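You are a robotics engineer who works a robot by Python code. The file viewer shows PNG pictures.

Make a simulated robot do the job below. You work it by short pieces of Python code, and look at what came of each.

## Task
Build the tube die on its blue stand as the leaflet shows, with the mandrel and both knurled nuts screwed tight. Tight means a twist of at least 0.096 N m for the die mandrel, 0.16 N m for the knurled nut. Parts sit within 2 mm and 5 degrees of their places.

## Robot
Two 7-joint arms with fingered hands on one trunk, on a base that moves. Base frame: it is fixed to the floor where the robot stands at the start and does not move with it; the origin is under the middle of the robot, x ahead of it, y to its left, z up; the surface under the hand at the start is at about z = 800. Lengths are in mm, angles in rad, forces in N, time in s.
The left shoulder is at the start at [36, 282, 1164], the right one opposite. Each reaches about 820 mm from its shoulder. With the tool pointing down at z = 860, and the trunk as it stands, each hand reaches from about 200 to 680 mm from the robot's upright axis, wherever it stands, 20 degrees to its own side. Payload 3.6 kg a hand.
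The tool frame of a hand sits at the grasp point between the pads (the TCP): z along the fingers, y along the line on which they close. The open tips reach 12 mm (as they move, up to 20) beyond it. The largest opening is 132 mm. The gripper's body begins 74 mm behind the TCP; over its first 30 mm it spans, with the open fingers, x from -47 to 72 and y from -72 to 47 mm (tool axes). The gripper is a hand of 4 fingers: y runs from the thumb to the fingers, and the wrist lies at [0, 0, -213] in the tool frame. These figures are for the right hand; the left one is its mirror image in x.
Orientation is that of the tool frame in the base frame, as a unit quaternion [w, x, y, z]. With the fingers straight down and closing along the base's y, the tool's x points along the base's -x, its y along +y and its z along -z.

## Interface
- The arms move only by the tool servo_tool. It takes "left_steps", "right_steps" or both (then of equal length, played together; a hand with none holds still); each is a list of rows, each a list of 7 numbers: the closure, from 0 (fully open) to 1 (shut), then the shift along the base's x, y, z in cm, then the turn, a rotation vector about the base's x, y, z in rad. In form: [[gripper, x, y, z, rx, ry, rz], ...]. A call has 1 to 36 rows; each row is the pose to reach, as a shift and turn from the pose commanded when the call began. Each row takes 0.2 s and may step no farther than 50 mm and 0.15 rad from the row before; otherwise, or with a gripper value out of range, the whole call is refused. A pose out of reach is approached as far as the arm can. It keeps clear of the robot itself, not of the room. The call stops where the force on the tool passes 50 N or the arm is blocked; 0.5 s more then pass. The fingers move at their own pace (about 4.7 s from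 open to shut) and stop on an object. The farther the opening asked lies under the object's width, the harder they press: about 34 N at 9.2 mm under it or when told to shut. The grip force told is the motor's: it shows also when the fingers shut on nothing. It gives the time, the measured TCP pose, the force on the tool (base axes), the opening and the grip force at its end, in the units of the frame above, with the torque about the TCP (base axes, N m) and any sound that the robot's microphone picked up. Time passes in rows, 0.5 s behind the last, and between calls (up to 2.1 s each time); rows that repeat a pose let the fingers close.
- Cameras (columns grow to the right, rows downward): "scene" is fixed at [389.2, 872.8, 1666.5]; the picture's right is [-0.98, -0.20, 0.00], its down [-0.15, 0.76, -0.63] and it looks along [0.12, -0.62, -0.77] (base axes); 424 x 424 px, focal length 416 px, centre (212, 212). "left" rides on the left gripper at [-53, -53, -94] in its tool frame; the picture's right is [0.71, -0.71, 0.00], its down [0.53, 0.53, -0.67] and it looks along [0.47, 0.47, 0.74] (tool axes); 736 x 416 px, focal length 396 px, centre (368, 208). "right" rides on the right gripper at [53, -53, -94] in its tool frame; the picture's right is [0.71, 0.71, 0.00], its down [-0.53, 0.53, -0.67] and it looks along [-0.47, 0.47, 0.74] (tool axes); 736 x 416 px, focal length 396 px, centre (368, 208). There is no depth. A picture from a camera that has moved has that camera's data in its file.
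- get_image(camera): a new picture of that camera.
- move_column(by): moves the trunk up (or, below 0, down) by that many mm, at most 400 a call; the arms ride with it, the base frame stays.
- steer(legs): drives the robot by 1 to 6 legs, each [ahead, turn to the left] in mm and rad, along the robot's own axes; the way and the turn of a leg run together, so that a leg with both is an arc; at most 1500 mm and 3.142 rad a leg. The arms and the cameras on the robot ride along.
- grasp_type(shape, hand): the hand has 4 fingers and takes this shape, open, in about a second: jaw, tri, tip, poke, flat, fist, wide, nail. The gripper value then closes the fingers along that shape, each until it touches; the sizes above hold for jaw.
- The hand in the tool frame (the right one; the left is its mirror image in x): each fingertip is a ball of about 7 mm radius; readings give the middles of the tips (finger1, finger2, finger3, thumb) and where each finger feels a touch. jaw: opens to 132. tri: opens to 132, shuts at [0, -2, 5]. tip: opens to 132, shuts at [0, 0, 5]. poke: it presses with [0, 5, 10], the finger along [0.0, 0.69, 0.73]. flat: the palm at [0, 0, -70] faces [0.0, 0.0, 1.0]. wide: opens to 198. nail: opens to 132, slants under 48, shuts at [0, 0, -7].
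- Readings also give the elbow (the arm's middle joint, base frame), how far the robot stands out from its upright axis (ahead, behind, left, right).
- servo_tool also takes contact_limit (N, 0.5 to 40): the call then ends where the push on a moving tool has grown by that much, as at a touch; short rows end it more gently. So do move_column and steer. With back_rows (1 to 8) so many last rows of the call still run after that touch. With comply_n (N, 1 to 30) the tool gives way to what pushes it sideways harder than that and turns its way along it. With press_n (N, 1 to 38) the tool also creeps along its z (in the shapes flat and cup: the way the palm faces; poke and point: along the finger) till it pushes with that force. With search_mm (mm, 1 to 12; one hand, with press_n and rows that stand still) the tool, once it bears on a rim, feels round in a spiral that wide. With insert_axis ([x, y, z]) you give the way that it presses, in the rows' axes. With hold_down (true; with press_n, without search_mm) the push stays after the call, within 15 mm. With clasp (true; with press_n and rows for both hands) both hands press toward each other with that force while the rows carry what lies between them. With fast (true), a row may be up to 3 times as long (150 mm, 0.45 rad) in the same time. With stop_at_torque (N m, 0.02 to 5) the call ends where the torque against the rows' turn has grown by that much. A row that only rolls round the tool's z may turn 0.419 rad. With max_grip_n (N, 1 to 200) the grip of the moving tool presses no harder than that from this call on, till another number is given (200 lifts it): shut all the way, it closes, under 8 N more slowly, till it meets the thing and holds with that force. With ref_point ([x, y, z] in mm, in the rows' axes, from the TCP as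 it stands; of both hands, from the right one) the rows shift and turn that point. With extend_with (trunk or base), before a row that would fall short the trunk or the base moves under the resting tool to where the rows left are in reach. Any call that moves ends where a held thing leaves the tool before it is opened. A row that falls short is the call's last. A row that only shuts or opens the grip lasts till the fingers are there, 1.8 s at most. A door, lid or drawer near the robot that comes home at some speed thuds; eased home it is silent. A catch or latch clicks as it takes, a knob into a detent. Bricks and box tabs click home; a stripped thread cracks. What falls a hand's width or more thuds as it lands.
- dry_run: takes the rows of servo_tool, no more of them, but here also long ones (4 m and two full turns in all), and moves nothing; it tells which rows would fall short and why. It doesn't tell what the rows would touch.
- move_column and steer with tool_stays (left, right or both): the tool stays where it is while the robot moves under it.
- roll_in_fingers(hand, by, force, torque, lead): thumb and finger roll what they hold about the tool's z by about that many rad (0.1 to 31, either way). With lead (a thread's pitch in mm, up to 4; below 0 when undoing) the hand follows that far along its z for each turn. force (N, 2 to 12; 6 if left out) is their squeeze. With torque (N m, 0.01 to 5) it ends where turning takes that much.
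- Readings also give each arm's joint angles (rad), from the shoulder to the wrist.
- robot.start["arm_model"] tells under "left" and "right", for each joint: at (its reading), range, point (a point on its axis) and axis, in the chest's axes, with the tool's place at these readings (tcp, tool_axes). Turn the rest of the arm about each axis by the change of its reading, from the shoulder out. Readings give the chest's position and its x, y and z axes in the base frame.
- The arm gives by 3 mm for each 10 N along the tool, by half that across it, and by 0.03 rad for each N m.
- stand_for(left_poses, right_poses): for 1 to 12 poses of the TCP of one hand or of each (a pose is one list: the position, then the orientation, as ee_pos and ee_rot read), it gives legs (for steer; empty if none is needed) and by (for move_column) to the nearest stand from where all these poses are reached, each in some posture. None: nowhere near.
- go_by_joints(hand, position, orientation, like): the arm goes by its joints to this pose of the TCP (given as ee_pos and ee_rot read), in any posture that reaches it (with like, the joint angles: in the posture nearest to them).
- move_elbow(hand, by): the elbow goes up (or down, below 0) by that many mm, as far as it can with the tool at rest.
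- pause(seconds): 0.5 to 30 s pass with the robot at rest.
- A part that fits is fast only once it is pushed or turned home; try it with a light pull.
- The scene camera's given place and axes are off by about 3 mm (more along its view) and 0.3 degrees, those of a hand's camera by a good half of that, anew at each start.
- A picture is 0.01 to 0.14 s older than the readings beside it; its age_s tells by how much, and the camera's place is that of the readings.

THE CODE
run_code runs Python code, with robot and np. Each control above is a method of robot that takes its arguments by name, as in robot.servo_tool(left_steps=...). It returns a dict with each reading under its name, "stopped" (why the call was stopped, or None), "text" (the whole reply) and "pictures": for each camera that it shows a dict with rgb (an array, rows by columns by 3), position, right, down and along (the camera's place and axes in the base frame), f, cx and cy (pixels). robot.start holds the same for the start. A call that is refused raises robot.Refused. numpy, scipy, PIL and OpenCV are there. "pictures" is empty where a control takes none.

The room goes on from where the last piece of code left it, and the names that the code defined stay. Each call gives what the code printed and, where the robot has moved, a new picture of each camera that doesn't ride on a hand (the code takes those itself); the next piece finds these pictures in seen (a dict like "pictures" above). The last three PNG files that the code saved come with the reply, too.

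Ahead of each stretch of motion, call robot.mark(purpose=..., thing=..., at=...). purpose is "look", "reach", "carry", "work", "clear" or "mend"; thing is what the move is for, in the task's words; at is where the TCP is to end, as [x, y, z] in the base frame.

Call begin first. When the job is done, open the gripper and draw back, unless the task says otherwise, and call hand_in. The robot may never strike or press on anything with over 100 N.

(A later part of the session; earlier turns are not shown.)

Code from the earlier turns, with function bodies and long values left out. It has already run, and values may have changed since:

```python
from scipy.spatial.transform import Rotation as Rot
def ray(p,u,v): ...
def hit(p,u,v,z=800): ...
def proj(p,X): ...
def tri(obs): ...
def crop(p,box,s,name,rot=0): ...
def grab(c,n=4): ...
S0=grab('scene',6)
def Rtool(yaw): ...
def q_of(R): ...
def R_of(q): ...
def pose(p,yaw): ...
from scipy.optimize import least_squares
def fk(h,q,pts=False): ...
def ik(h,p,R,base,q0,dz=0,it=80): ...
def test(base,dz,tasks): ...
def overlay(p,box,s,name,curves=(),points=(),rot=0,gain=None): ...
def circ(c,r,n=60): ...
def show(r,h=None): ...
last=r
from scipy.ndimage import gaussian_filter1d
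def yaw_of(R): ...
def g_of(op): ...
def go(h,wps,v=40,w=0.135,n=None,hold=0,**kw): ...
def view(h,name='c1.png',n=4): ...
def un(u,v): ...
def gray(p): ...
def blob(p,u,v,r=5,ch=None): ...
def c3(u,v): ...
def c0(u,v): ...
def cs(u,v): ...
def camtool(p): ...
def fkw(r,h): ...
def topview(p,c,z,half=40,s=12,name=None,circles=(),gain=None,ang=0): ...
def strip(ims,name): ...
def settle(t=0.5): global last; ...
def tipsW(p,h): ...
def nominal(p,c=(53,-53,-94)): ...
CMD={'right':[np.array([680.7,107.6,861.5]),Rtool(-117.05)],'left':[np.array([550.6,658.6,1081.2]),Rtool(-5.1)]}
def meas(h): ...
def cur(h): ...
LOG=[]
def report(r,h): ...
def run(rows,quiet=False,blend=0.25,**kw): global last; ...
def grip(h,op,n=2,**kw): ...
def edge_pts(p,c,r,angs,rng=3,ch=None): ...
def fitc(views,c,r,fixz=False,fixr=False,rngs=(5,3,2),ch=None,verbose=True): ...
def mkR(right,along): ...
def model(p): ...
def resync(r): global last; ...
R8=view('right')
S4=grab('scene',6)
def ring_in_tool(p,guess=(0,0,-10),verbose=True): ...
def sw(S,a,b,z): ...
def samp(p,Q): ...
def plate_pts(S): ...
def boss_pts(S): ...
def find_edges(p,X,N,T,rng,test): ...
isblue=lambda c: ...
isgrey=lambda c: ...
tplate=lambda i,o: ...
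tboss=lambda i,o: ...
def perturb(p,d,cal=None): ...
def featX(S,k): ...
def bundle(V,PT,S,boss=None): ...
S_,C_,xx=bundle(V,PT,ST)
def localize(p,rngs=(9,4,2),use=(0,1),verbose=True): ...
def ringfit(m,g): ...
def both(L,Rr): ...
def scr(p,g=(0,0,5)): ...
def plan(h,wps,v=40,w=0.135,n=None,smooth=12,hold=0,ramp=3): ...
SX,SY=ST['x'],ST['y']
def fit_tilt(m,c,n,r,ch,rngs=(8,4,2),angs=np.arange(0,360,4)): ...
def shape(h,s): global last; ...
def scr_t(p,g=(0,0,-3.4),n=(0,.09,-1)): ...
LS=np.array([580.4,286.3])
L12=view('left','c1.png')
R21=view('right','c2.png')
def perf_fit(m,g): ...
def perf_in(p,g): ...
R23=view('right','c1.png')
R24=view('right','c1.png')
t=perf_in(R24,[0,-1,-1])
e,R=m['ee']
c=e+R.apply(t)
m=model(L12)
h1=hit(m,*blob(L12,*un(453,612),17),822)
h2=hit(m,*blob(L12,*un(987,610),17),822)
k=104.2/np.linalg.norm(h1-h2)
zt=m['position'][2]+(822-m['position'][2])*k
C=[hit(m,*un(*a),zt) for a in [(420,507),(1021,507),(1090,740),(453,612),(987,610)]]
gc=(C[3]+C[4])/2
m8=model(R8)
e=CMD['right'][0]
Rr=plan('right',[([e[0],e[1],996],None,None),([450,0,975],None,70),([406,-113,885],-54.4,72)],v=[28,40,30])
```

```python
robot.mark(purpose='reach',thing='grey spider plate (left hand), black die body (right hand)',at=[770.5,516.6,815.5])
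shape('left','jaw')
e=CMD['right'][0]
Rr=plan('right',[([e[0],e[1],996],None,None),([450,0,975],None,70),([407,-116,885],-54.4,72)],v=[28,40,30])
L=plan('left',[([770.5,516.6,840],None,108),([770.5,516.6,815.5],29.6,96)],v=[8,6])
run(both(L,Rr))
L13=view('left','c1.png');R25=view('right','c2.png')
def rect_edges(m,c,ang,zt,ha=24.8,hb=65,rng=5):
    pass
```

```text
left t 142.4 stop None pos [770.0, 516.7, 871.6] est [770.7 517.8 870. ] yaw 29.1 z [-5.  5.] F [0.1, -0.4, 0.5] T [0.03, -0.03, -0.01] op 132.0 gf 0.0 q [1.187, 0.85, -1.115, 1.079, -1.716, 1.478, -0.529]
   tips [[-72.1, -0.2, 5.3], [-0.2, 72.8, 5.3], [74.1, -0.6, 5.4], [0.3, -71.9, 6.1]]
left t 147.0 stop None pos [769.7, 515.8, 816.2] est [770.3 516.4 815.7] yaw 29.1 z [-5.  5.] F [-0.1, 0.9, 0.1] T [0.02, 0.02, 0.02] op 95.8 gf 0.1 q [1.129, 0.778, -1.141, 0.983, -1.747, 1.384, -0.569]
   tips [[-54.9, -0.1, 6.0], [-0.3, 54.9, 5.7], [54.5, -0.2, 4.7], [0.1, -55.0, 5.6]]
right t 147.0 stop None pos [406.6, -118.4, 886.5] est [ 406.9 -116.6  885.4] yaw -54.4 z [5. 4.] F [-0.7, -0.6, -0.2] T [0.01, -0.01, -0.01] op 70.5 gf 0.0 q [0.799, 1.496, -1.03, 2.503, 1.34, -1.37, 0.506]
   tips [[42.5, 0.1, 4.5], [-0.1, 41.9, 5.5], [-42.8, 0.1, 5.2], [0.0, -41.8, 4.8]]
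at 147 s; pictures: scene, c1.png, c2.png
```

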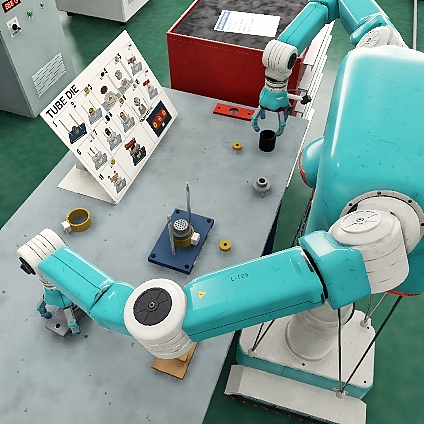

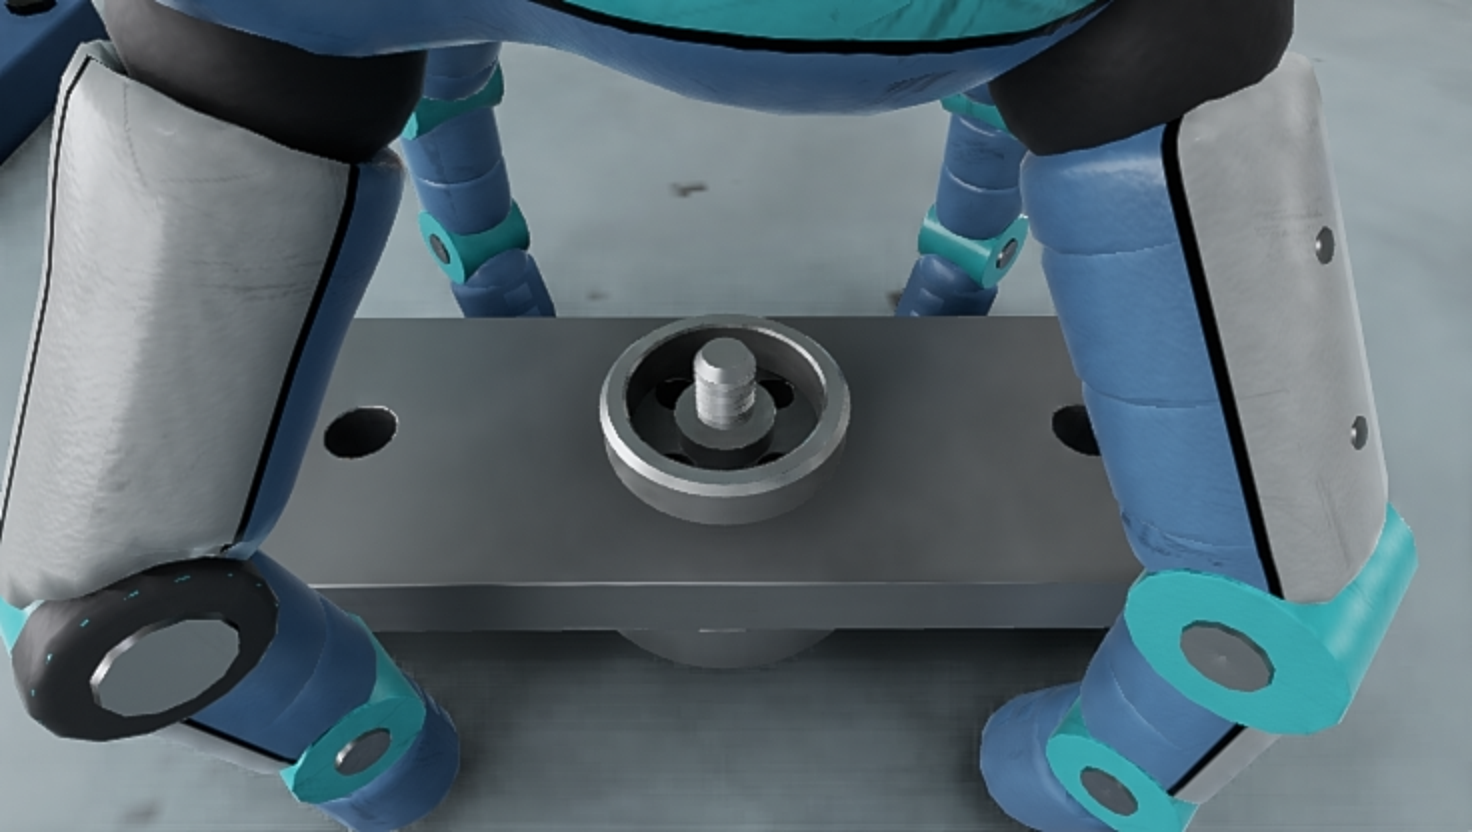

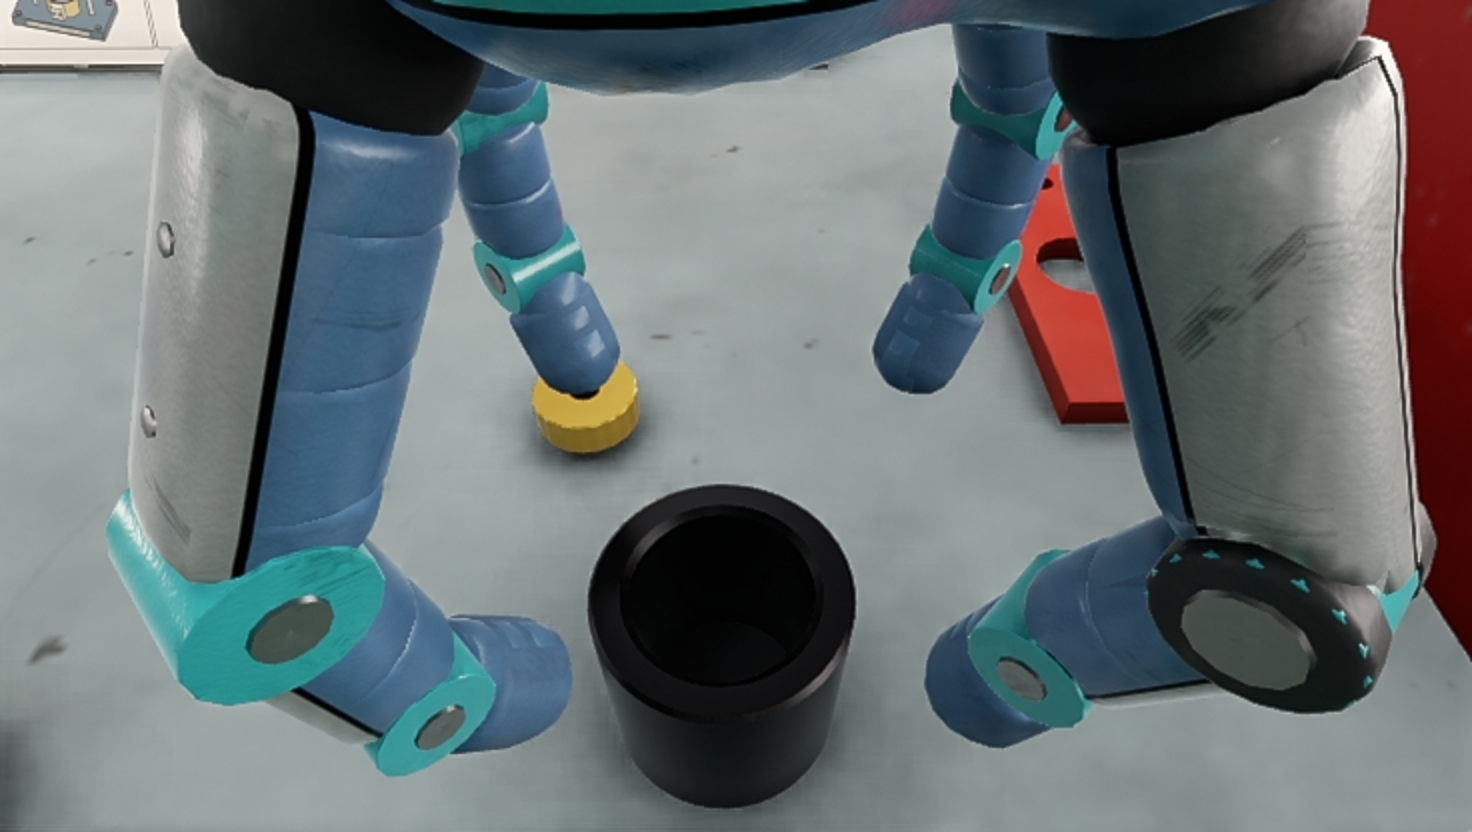

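```python
def seg(a,b,n):
    a,b=np.array(a,float),np.array(b,float);X=a+np.linspace(0,1,n)[:,None]*(b-a);return X,np.tile((b-a)/np.linalg.norm(b-a),(n,1))
def arc(c,r,a0,a1,n):
    t=np.radians(np.linspace(a0,a1,n));return np.array(c,float)+r*np.c_[np.cos(t),np.sin(t),0*t],np.c_[-np.sin(t),np.cos(t),0*t]
def fit_model(m,parts,c,R,rngs=(8,4,2),mask=None,level=False,name=None,box=(100,0,640,300),s=2.7,gain=None):
    X0=np.vstack([a for a,b in parts]);T0=np.vstack([b for a,b in parts]);x=np.zeros(6);c=np.array(c,float)
    def W(x): Rr=Rot.from_rotvec(x[3:]/100)*R;return c+x[:3]+Rr.apply(X0),Rr.apply(T0),Rr
    for rng in rngs:
        X,T,_=W(x);uv=proj(m,X);tg=proj(m,X+.01*T)-uv;nn=np.c_[tg[:,1],-tg[:,0]];nn/=np.linalg.norm(nn,axis=1)[:,None]
        ss=np.arange(-rng-1.5,rng+1.51,.1);Q=uv[:,None]+ss[None,:,None]*nn[:,None]
        G=np.linalg.norm(gaussian_filter1d(samp(m,Q),6,axis=1,order=1,mode='nearest')[:,15:-15],axis=2);Q=Q[:,15:-15]
        if mask is not None: G=G*mask(samp(m,Q-2.5*nn[:,None]),samp(m,Q+2.5*nn[:,None]))
        i=G.argmax(1);q=Q[np.arange(len(i)),i];ok=(i>1)&(i<G.shape[1]-2)&(G.max(1)>.5)&(uv[:,1]>3)
        f=lambda x:np.r_[((proj(m,W(x)[0])-q)*nn).sum(1)[ok],x[3:5]*(50 if level else 0.01)]
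        r=least_squares(f,x,loss='soft_l1',f_scale=.5);r=least_squares(f,r.x,loss='cauchy',f_scale=.4);x=r.x
    X,T,Rr=W(x)
    if name: overlay(m,box,s,name,[X[ok],X[~ok]],rot=180,gain=gain)
    M=Rr.as_matrix();print('model',(c+x[:3]).round(2),'ang %.2f'%np.degrees(np.arctan2(M[1,0],M[0,0])),'normal(deg)',np.degrees(M[:2,2]).round(2),'med %.2f n %d'%(np.median(np.abs(r.fun)),ok.sum()))
    return c+x[:3],Rr
notf=lambda c:~((c[...,2]>1.3*c[...,0])&(c[...,2]>40))
GP=[seg([-24.9,-45,0],[-24.9,-14,0],14),seg([-24.9,14,0],[-24.9,45,0],14),seg([24.9,-40,0],[24.9,40,0],30),seg([25,-36,-12],[25,-16,-12],10),seg([25,16,-12],[25,36,-12],10),
    arc([0,52.1,0],5,0,345,24),arc([0,-52.1,0],5,0,345,24),arc([0,0,0],17,-60,60,20),arc([0,0,6.8],17,-110,110,36),arc([0,0,8],14,-70,70,24)]
Rz=lambda a:Rot.from_euler('z',a,degrees=True)
gmask=lambda a,b:notf(a)&notf(b)
fit_model(model(L12),GP,[770.5,516.6,824.7],Rz(-15.4),mask=gmask,rngs=(3,2),name='c2.png')
gc,gR=fit_model(model(L13),GP,[770.5,516.6,824.7],Rz(-15.4),mask=gmask,rngs=(4,3,2),name='c1.png')
```

```text
model [770.51 516.54 824.57] ang -15.29 normal(deg) [-0.3   0.37] med 0.32 n 202
model [771.16 516.48 824.96] ang -15.01 normal(deg) [-0.55  0.39] med 0.38 n 172
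at 147 s; pictures: c2.png, c1.png
```

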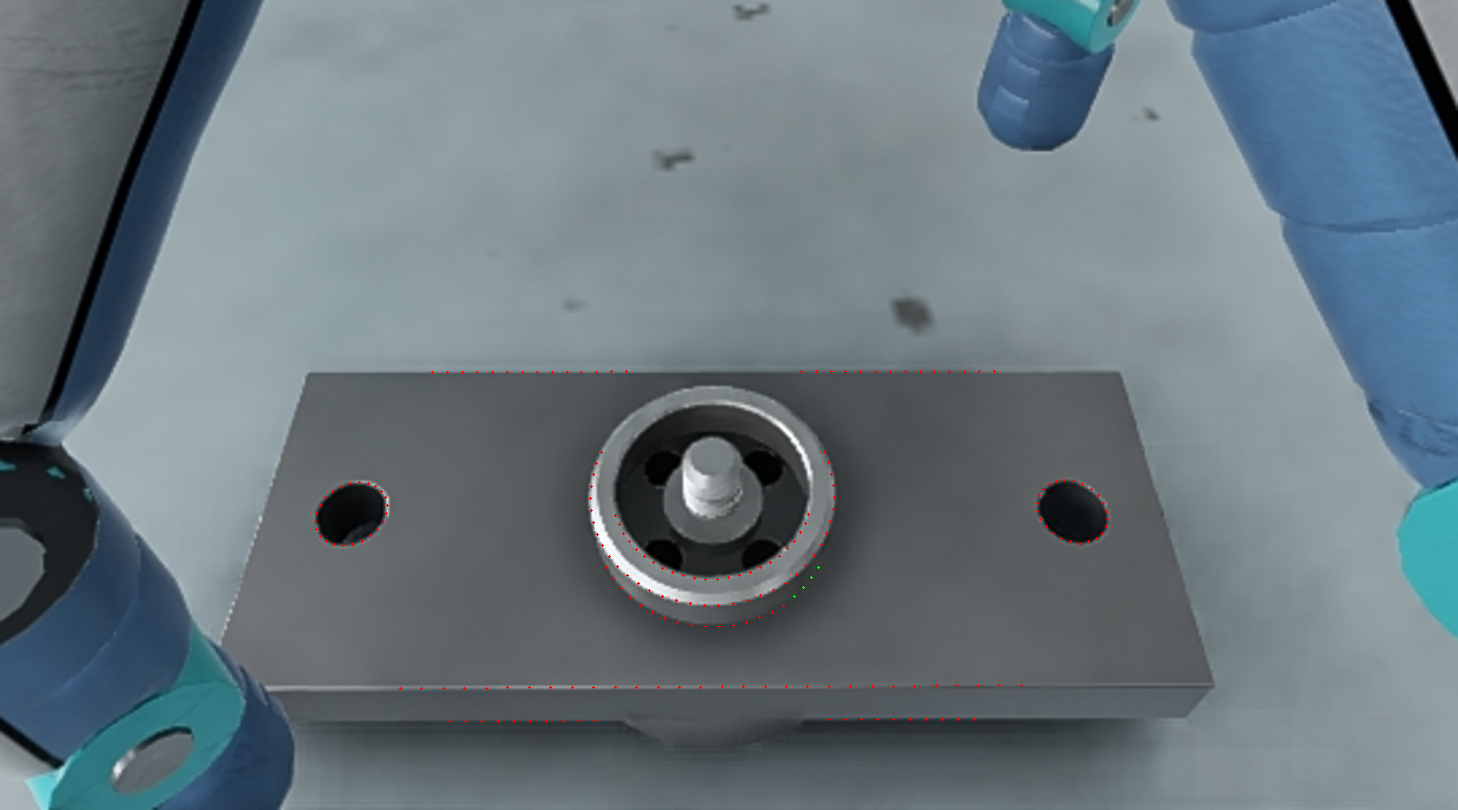

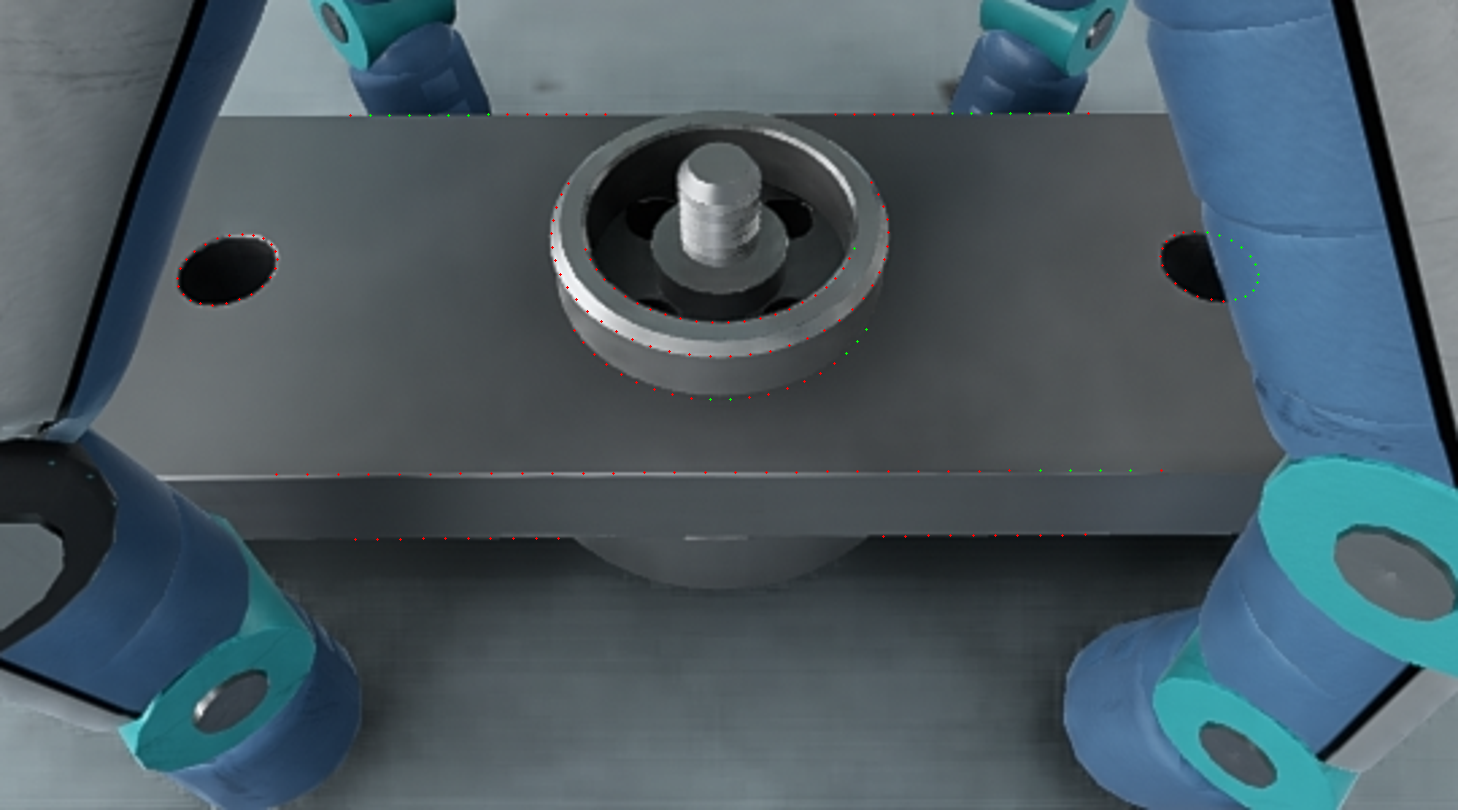

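```python
def in_tool(p,c,Rr):
    e,R=p['ee'];return R.inv().apply(c-e),R.inv()*Rr
def track(p,parts,rel,m=None,**kw):
    m=model(p) if m is None else m;e,R=m['ee']
    c,Rr=fit_model(m,parts,e+R.apply(rel[0]),R*rel[1],**kw);new=in_tool(m,c,Rr);print('  in tool',new[0]);return new,c,Rr
rel=in_tool(L13,gc,gR)
run({'left':[[1,.05,0,0,0,0,0]]*4},blend=0,max_grip_n=200)
p=view('left','c3.png');rel,c,Rr=track(p,GP,rel,mask=gmask,rngs=(10,5,2))
robot.mark(purpose='carry',thing='grey spider plate',at=[LS[0],LS[1],872])
go('left',[(CMD['left'][0]+[0,0,10],None,None)],v=3,hold=3)
p=view('left','c1.png');rel,c,Rr=track(p,GP,rel,mask=gmask,rngs=(10,5,2),name='c2.png')
```

```text
left t 150.7 stop None pos [769.7, 515.9, 816.4] est [770.8 516.4 815.7] yaw 29.2 z [-5.  5.] F [-0.2, -0.5, -1.2] T [0.0, -0.03, -0.04] op 39.3 gf 34.0 q [1.129, 0.782, -1.141, 0.99, -1.747, 1.384, -0.564]
   tips [[-10.8, -0.5, -1.9], [0.6, 10.3, -2.7], [15.3, -0.4, -2.0], [0.4, -18.1, 0.0]]
   EXTRA {'left_mean force': [-0.14, -0.05, -0.92], 'left_touch': [[-32.0, 2.9, -18.3], [-2.9, 36.9, -47.1], [41.7, -4.1, -38.8], [2.4, -25.1, -11.7]], 'right_mean force': [0.02, -0.17, 0.2]}
model [771.12 517.07 826.22] ang -15.06 normal(deg) [-3.41  0.77] med 0.78 n 30
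  in tool [ -0.6    0.44 -10.55]
left t 153.7 stop None pos [769.2, 516.7, 825.5] est [770.4 516.5 825.6] yaw 29.1 z [-5.  5.] F [-0.4, 0.1, -7.4] T [-0.01, -0.04, 0.03] op 39.6 gf 33.5 q [1.138, 0.799, -1.138, 1.014, -1.742, 1.403, -0.553]
   tips [[-10.8, -0.5, -1.9], [-0.3, 10.8, -2.0], [15.2, -0.4, -3.2], [0.7, -16.6, 0.3]]
   EXTRA {'left_mean force': [-0.04, 0.07, -7.0], 'left_touch': [[-30.8, 3.4, -18.5], [-3.4, 36.7, -47.5], [41.9, -2.7, -40.6], [1.7, -25.6, -14.9]], 'right_mean force': [0.15, 0.01, -0.09]}
model [771.81 517.38 837.91] ang -16.73 normal(deg) [-8.62  1.02] med 0.79 n 36
  in tool [ -1.66   0.13 -12.28]
at 154 s; pictures: scene, c3.png, c1.png, c2.png
```

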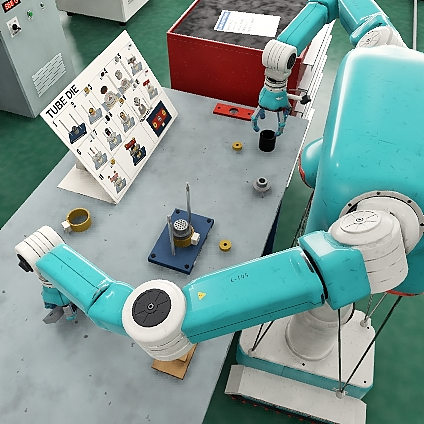

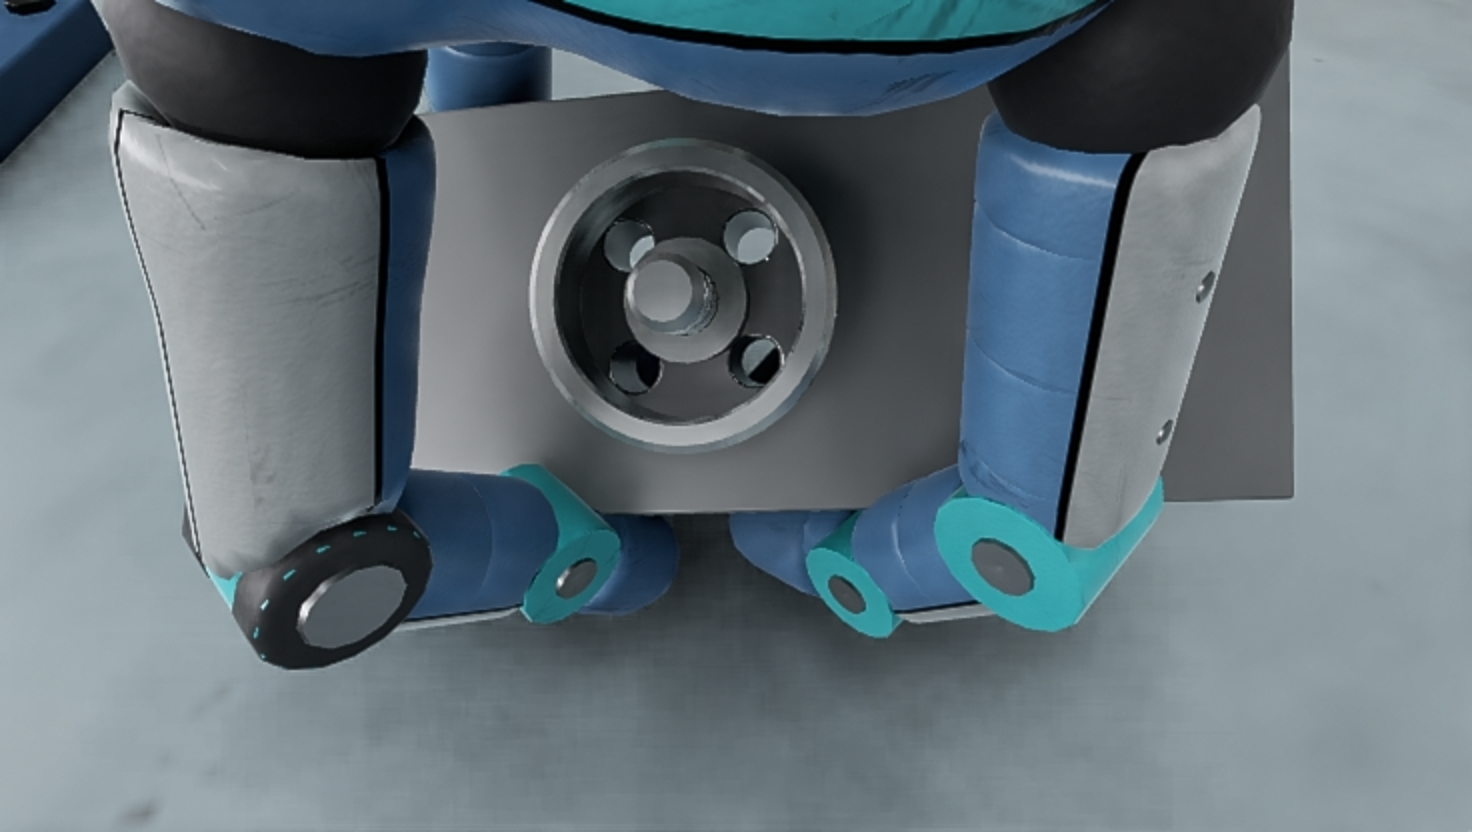

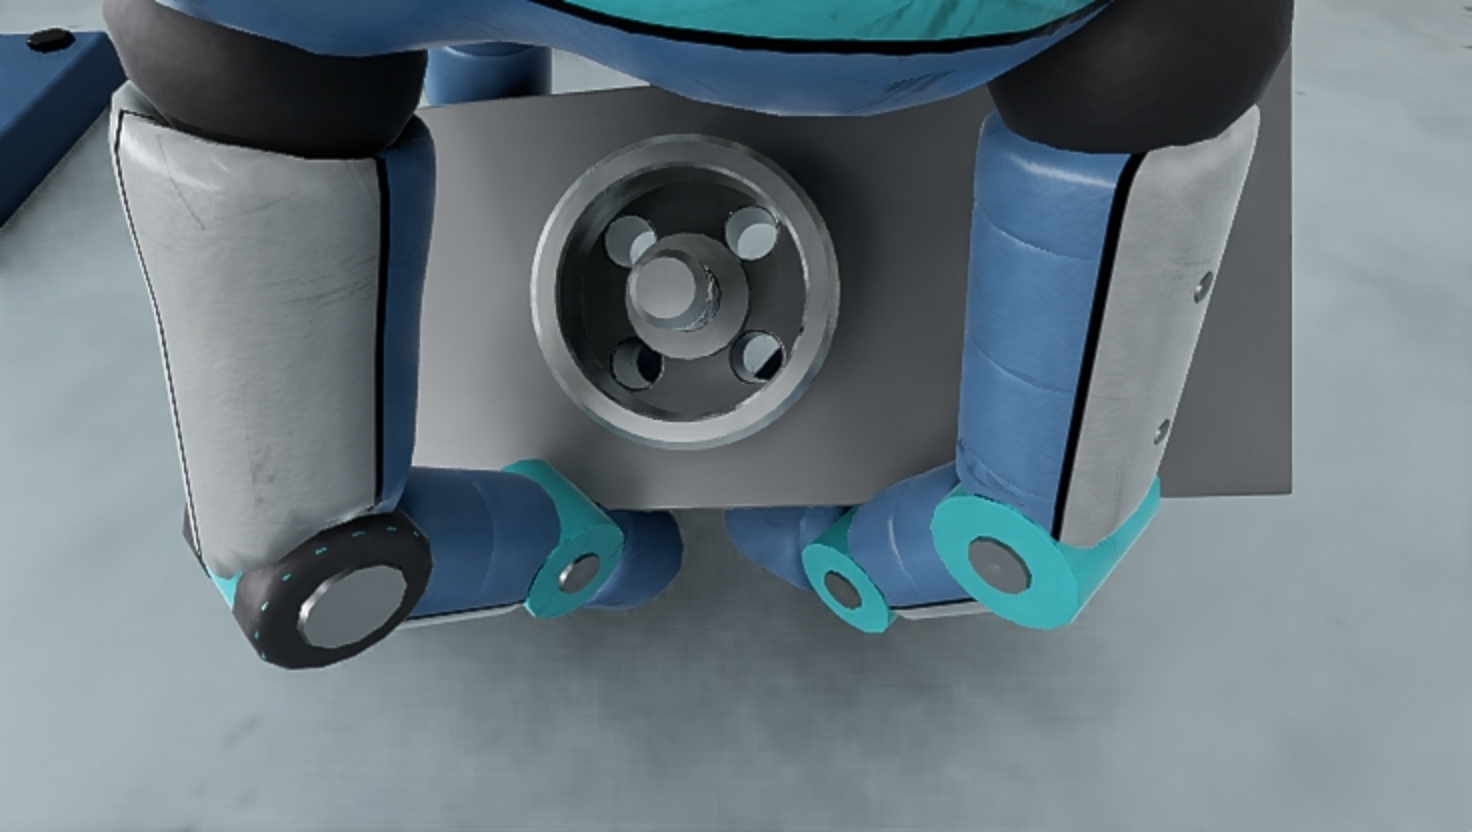

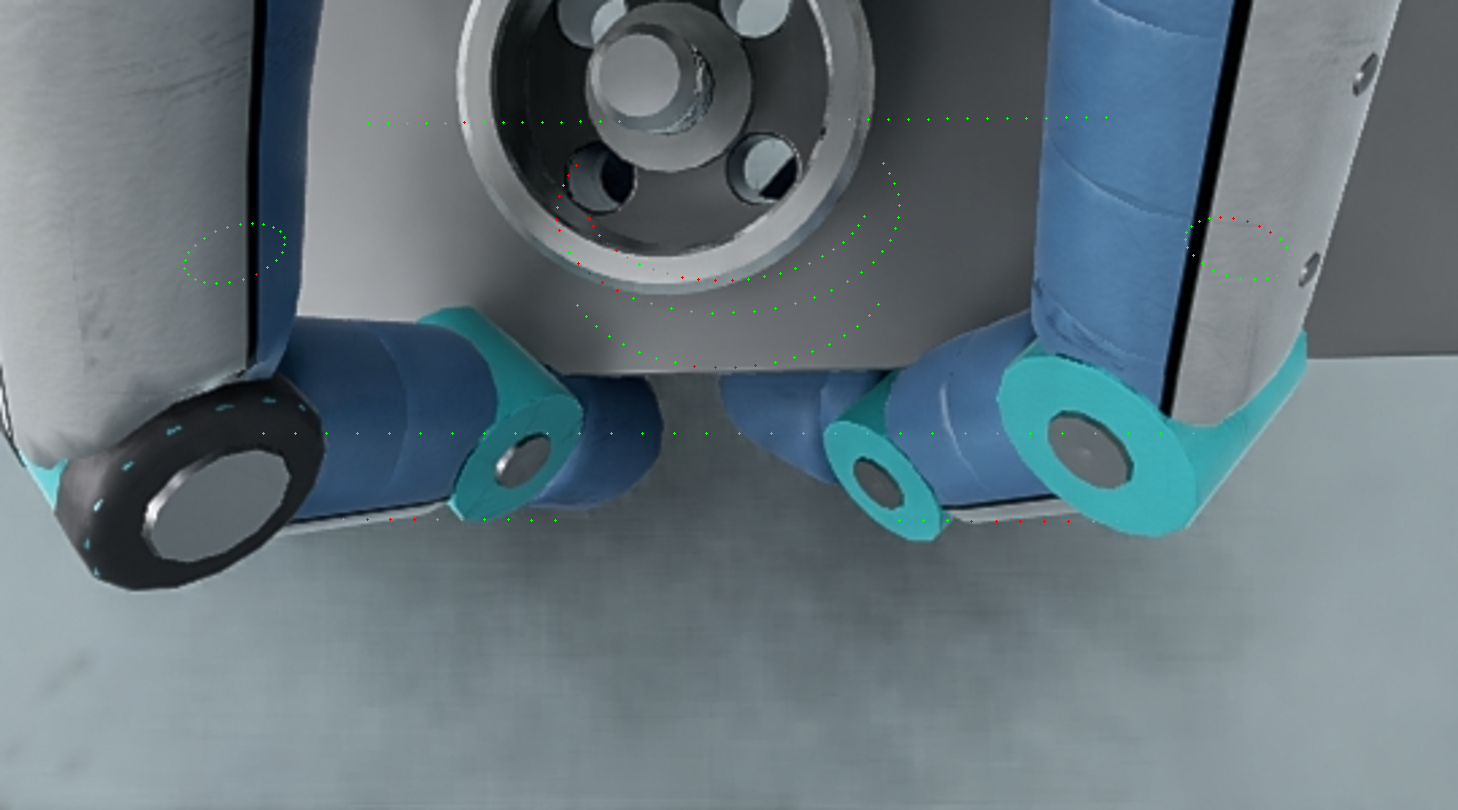

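```python
def pnp(m,obj,img,c,R):
    f=lambda x:(proj(m,x[:3]+(Rot.from_rotvec(x[3:])*R).apply(obj))-img).ravel()
    s=least_squares(f,np.r_[c,0,0,0]);print('pnp res',np.abs(s.fun).max().round(2));return s.x[:3],Rot.from_rotvec(s.x[3:])*R
m=model(p)
obj=np.array([[0,0,15.6],[-7.2,-7.2,0],[-7.2,7.2,0],[7.2,-7.2,0],[7.2,7.2,0],[25,65,0],[0,0,4]])
img=np.array([un(*a) for a in [(664,286),(630,241),(751,233),(637,363),(757,357),(1291,493),(688,295)]])
c,Rr=pnp(m,obj,img,[770,516,860],Rz(-15)*Rot.from_euler('y',40,degrees=True))
GP=[seg([-24.9,-45,0],[-24.9,-14,0],14),seg([-24.9,14,0],[-24.9,45,0],14),seg([24.9,-64,0],[24.9,64,0],50),seg([-24,65,0],[24,65,0],14),seg([-24,-65,0],[24,-65,0],14),
    arc([0,52.1,0],5,0,345,16),arc([0,-52.1,0],5,0,345,16),arc([0,0,6.8],17,-110,110,36),arc([0,0,8],14,-70,70,24),arc([0,0,4],7,-120,120,20)]
rel=in_tool(p,c,Rr);rel,c,Rr=track(p,GP,rel,mask=gmask,rngs=(4,2),name='c2.png',box=(60,80,680,416),s=2.3)
robot.mark(purpose='mend',thing='grey spider plate',at=[770.5,516.5,816])
e=CMD['left'][0]
go('left',[([e[0],e[1],816],None,None)],v=4)
grip('left',37,2)
p=view('left','c3.png');rel,c,Rr=track(p,GP,rel,mask=gmask,rngs=(12,6,3,2))
grip('left',42,2)
p=view('left','c1.png');rel,c,Rr=track(p,GP,rel,mask=gmask,rngs=(12,6,3,2))
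```

```text
pnp res 0.57
model [772.63 512.39 861.01] ang -11.70 normal(deg) [ 37.65 -17.73] med 0.21 n 108
  in tool [  0.1   -4.55 -35.39]
left t 155.0 stop None pos [768.5, 515.5, 816.6] est [769.9 516.2 816.2] yaw 29.1 z [-5.  5.] F [-0.1, 0.5, -6.8] T [0.02, -0.02, 0.02] op 39.6 gf 33.9 q [1.127, 0.787, -1.143, 0.998, -1.747, 1.384, -0.56]
   tips [[-10.6, 0.5, -2.1], [-0.3, 10.8, -2.0], [14.8, -0.6, -2.1], [-0.1, -17.4, -1.1]]
   EXTRA {'left_touch': [[-29.4, 2.6, -19.0], [-3.5, 37.0, -47.0], [41.6, -2.9, -39.8], [1.9, -26.1, -14.1]]}
left t 155.9 stop None pos [768.7, 515.4, 817.0] est [769.9 516.2 816.2] yaw 29.1 z [-5.  5.] F [-0.3, 0.6, -6.3] T [0.03, -0.06, 0.01] op 39.4 gf 11.0 q [1.127, 0.787, -1.143, 0.998, -1.747, 1.384, -0.56]
   tips [[-13.3, -0.1, 0.4], [0.9, 20.9, 3.0], [20.2, 0.1, 0.9], [0.3, -18.6, 1.0]]
   EXTRA {'left_mean force': [-0.15, 0.16, -6.75], 'left_touch': [[-27.6, 4.3, -17.4], [-4.2, 39.4, -46.5], [42.4, -4.1, -38.8], [2.1, -26.4, -13.2]], 'right_mean force': [-0.02, -0.04, -0.06]}
model [771.54 512.67 850.34] ang -11.05 normal(deg) [ 38.18 -17.08] med 0.31 n 109
  in tool [  0.38  -3.76 -34.21]
left t 156.6 stop None pos [768.4, 515.2, 814.5] est [769.9 516.2 816.2] yaw 29.1 z [-3.  5.] F [-0.1, 0.6, -6.7] T [-0.01, -0.04, 0.03] op 42.2 gf 0.2 q [1.126, 0.784, -1.145, 0.993, -1.747, 1.381, -0.562]
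   tips [[-15.8, 0.4, 2.3], [0.5, 23.1, 3.3], [21.6, -0.7, 1.6], [0.1, -22.2, 2.1]]
   EXTRA {'left_mean force': [-0.03, -0.3, -6.82], 'left_touch': [[-19.0, 1.9, -5.9], [-4.8, 42.5, -39.5], [35.6, 0.1, -18.0], [2.9, -25.2, -9.3]], 'right_mean force': [0.03, -0.24, 0.2]}
model [771.22 513.35 846.01] ang -13.26 normal(deg) [ 40.99 -15.04] med 0.24 n 92
  in tool [  0.32  -3.02 -29.87]
at 157 s; pictures: scene, c2.png, c3.png, c1.png
```

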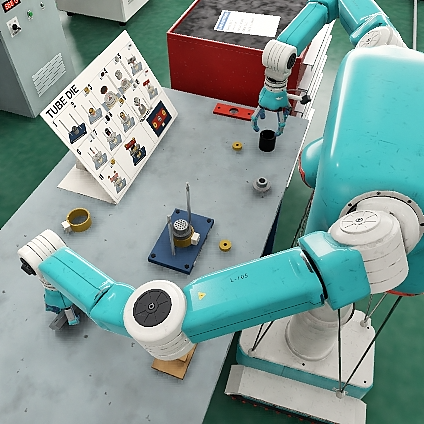

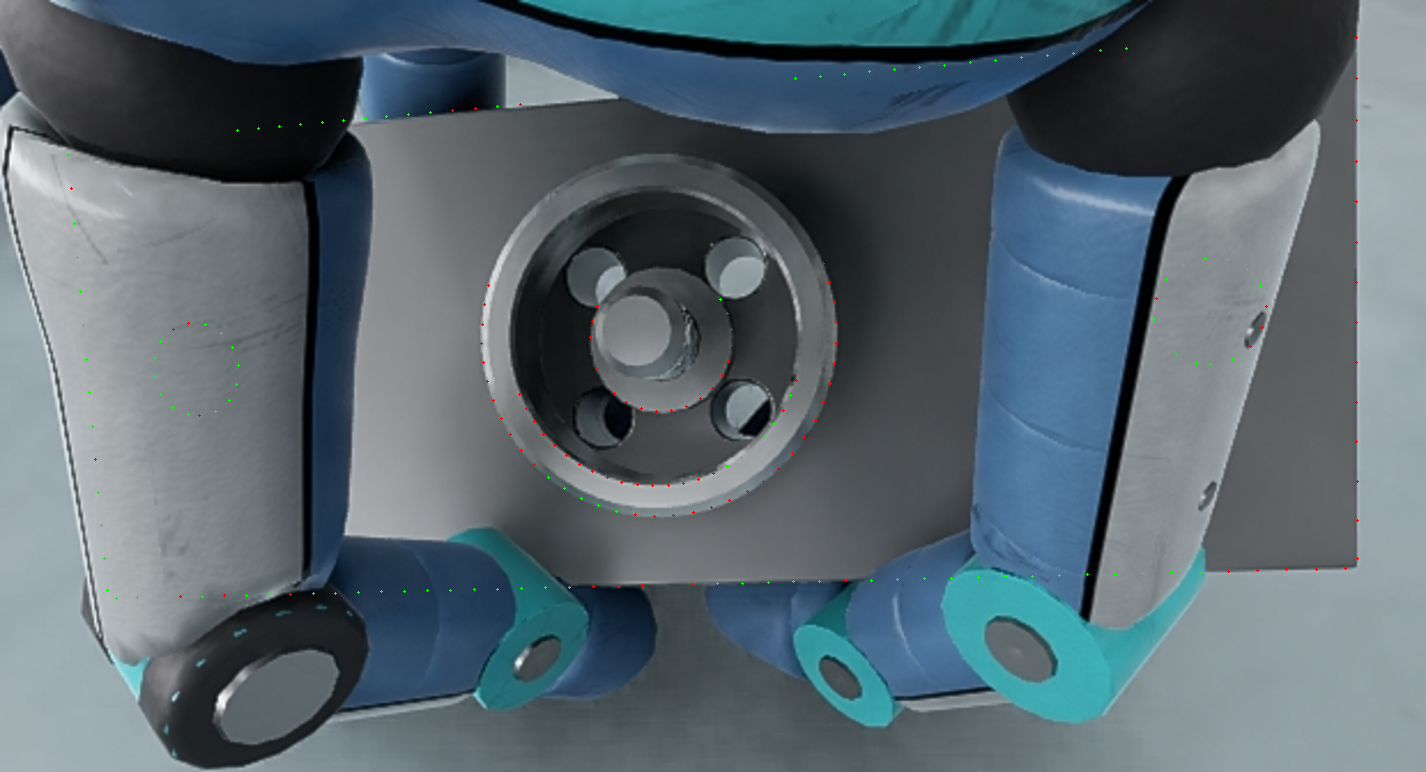

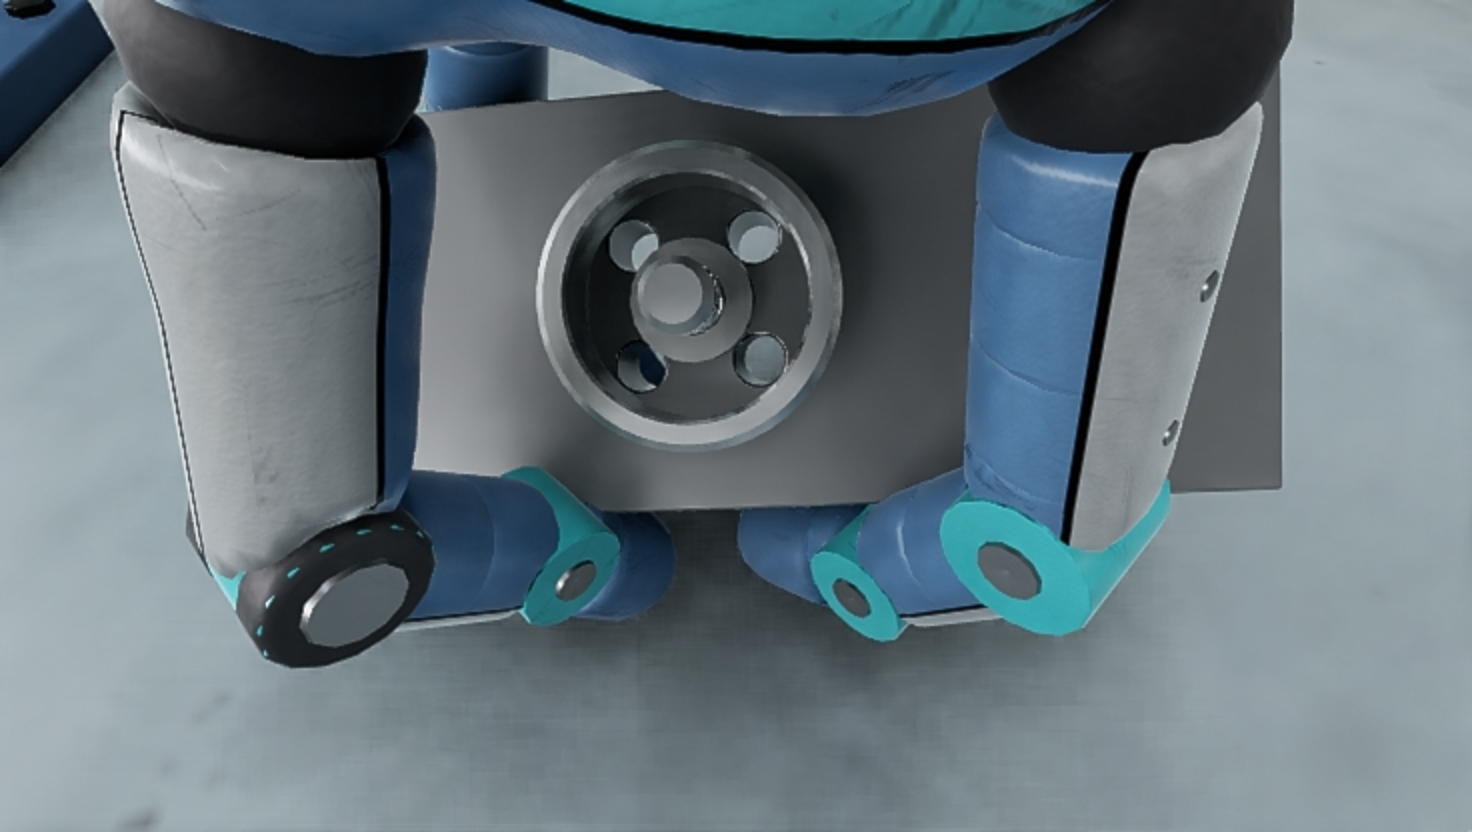

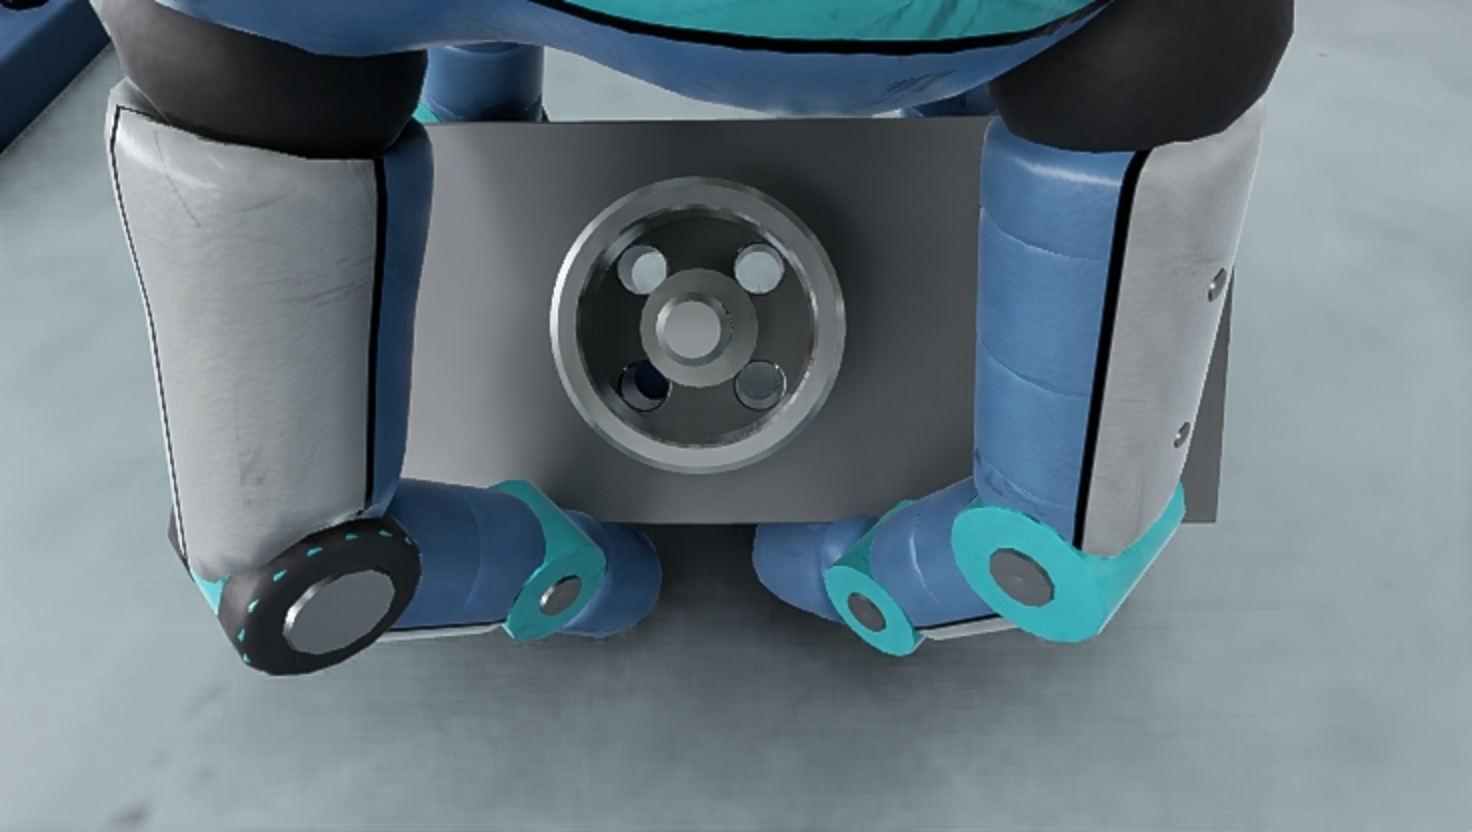

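```python
def lowest(c,Rr):
    X=np.vstack([arc([0,0,-24],25,0,355,72)[0],[[a,b,z] for a in (-25,25) for b in (-65,65) for z in (0,-12)]]);W=c+Rr.apply(X);return W[W[:,2].argmin()]
for op in (45.5,49,52.5,56):
    r=grip('left',op,2,quiet=True);print(op,r['left_opening'],r['left_mean force'],r['left_fingertips'],r.get('left_touch'))
    p=view('left','c1.png',1);rel,c,Rr=track(p,GP,(rel[0]+[0,0,3],rel[1]),mask=gmask,rngs=(14,8,4,2));print('lowest',lowest(c,Rr))
    if r['left_mean force'][2]>-5.5 or r['left_ft_force'][2]>-4.5: break
```

```text
re-sync, err [-0.3 -0.7 -5.9]
45.5 45.7 [-0.07, 0.08, -7.29] [[-16.4, -0.1, 1.4], [0.0, 24.5, 2.7], [23.0, 0.1, 1.3], [0.8, -21.7, 1.8]] [[-17.0, 1.6, -5.2], [-4.8, 43.3, -38.9], [42.4, -5.1, -38.1], [2.9, -24.2, -8.8]]
model [769.73 513.09 839.12] ang -14.65 normal(deg) [ 40.44 -12.54] med 0.48 n 106
  in tool [  1.1   -2.05 -28.83]
lowest [769.09 514.08 804.49]
49 48.1 [0.06, -0.09, -6.52] [[-19.4, -0.3, 1.0], [0.0, 26.7, 3.0], [25.3, 0.0, 2.0], [0.4, -23.9, 0.3]] [[-17.8, 3.1, -3.8], [0.4, 24.6, 9.8], [28.8, -3.0, -7.2], [3.1, -25.5, -7.9]]
model [769.46 514.09 837.55] ang -16.57 normal(deg) [ 36.99 -13.22] med 0.25 n 110
  in tool [  0.85  -1.06 -27.25]
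lowest [771.43 514.43 802.95]
52.5 54.8 [-0.28, -0.58, 1.59] [[-33.9, 0.1, 4.7], [0.2, 33.8, 6.1], [34.7, -0.3, 4.4], [-0.2, -32.6, 5.0]] [None, [-0.1, 35.3, 13.1], [35.7, -2.6, 14.3], None]
model [767.54 512.29 832.93] ang -11.21 normal(deg) [ 40.09 -14.11] med 0.34 n 81
  in tool [  3.4   -1.7  -22.63]
lowest [766.63 512.84 798.29]
at 161 s; pictures: scene, c1.png
```

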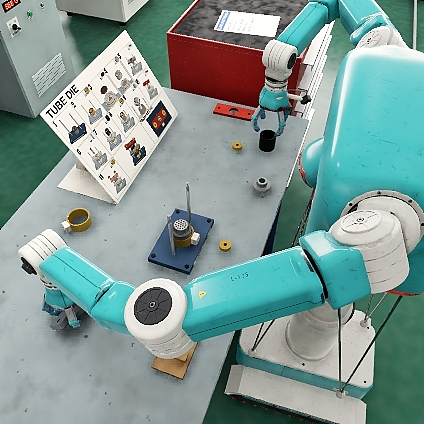

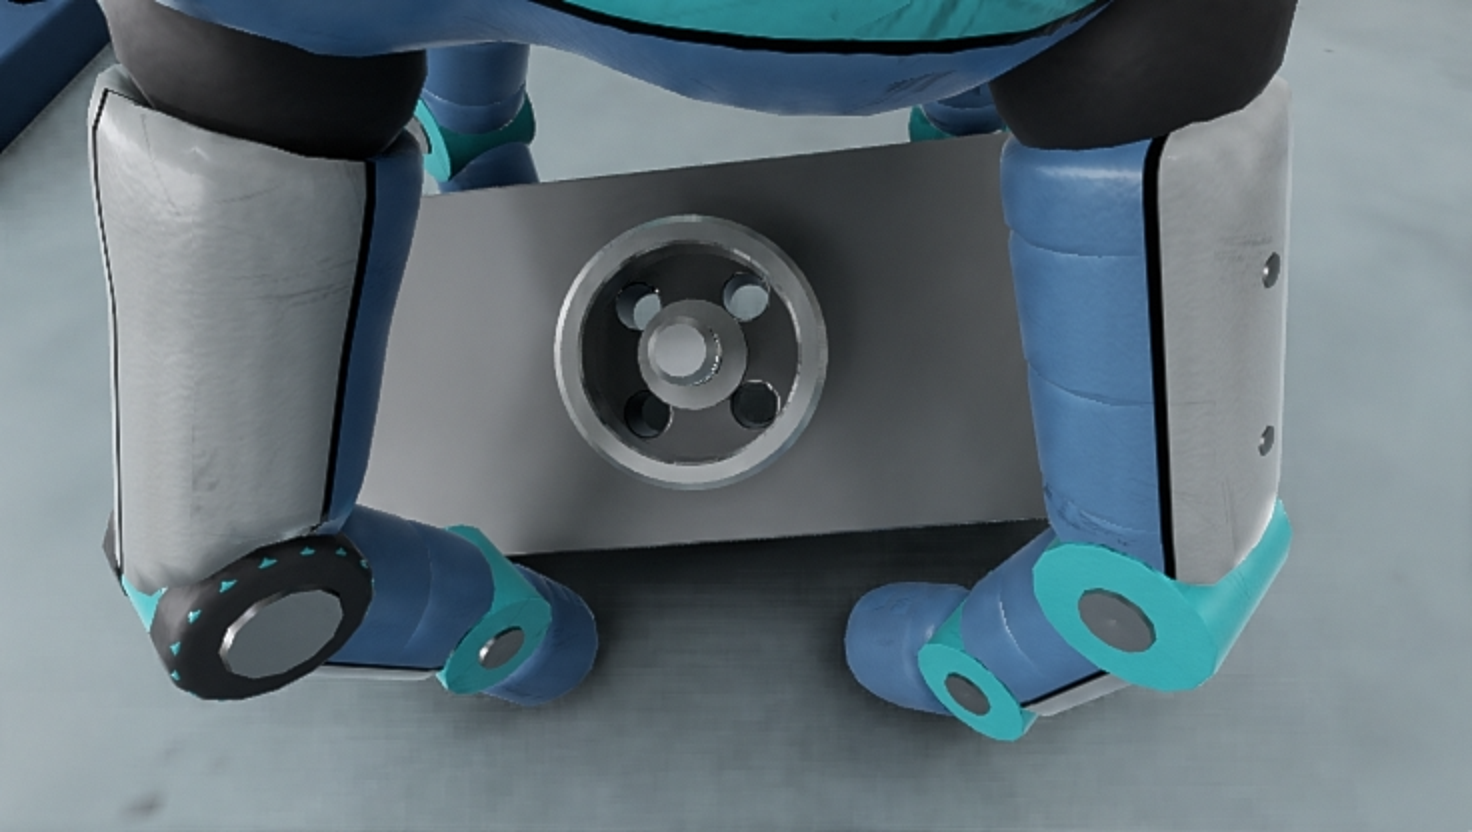

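```python
for r in LOG[-6:]: print(r['clock'],r['left_ee_pos'],r['left_ee_rot'],r['left_ft_force'],r['left_opening'],r['left_grasp_force'],r['chest position'])
settle(0.5);report(last,'left')
CMD['left'][0]=meas('left')[0]
p=view('left','c1.png',2);rel,c,Rr=track(p,GP,rel,mask=gmask,rngs=(14,8,4,2));print('lowest',lowest(c,Rr),camtool(p))
```

```text
155.0 [768.5, 515.5, 816.6] [-0.002, -0.251, 0.968, 0.003] [-0.1, 0.5, -6.8] 39.6 33.9 [169.4, 225.3, 1157.6]
155.9 [768.7, 515.4, 817.0] [-0.002, -0.251, 0.968, 0.003] [-0.3, 0.6, -6.3] 39.4 11.0 [169.4, 225.3, 1157.6]
156.6 [768.4, 515.2, 814.5] [-0.001, -0.251, 0.968, 0.003] [-0.1, 0.6, -6.7] 42.2 0.2 [169.4, 225.3, 1157.6]
157.9 [769.6, 515.5, 810.3] [0.0, -0.252, 0.968, 0.002] [0.0, -0.1, -7.4] 45.7 0.0 [169.4, 225.3, 1157.6]
159.2 [768.6, 515.1, 810.4] [0.0, -0.252, 0.968, 0.002] [0.6, -0.1, -4.7] 48.1 0.1 [169.3, 225.2, 1157.6]
161.0 [769.9, 513.8, 812.7] [0.0, -0.252, 0.968, 0.002] [-1.3, -1.1, 4.1] 54.8 0.0 [167.3, 224.9, 1157.8]
left t 161.6 stop None pos [769.8, 514.0, 812.8] est [769.6 515.5 810.3] yaw 29.2 z [-3.  5.] F [0.6, -0.8, 3.1] T [0.15, 0.02, -0.03] op 54.8 gf 0.0 q [1.126, 0.775, -1.147, 0.983, -1.749, 1.377, -0.565]
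   tips [[-33.9, 0.1, 4.7], [0.0, 35.5, 5.7], [36.2, -0.4, 4.8], [-0.2, -32.6, 5.0]]
   EXTRA {'left_mean force': [-0.29, -0.92, 3.53], 'left_touch': [None, [0.0, 35.9, 13.3], [46.2, -5.3, -25.0], None], 'right_mean force': [0.0, -0.15, 0.23]}
model [767.76 510.54 834.95] ang -8.67 normal(deg) [ 36.43 -15.28] med 0.29 n 112
  in tool [  3.5   -1.93 -22.16]
lowest [769.25 510.06 800.33] (array([-53.92, -53.91, -95.49]), array([ 0.71, -0.7 ,  0.  ]), array([0.47, 0.48, 0.74]))
at 162 s; pictures: scene, c1.png
```

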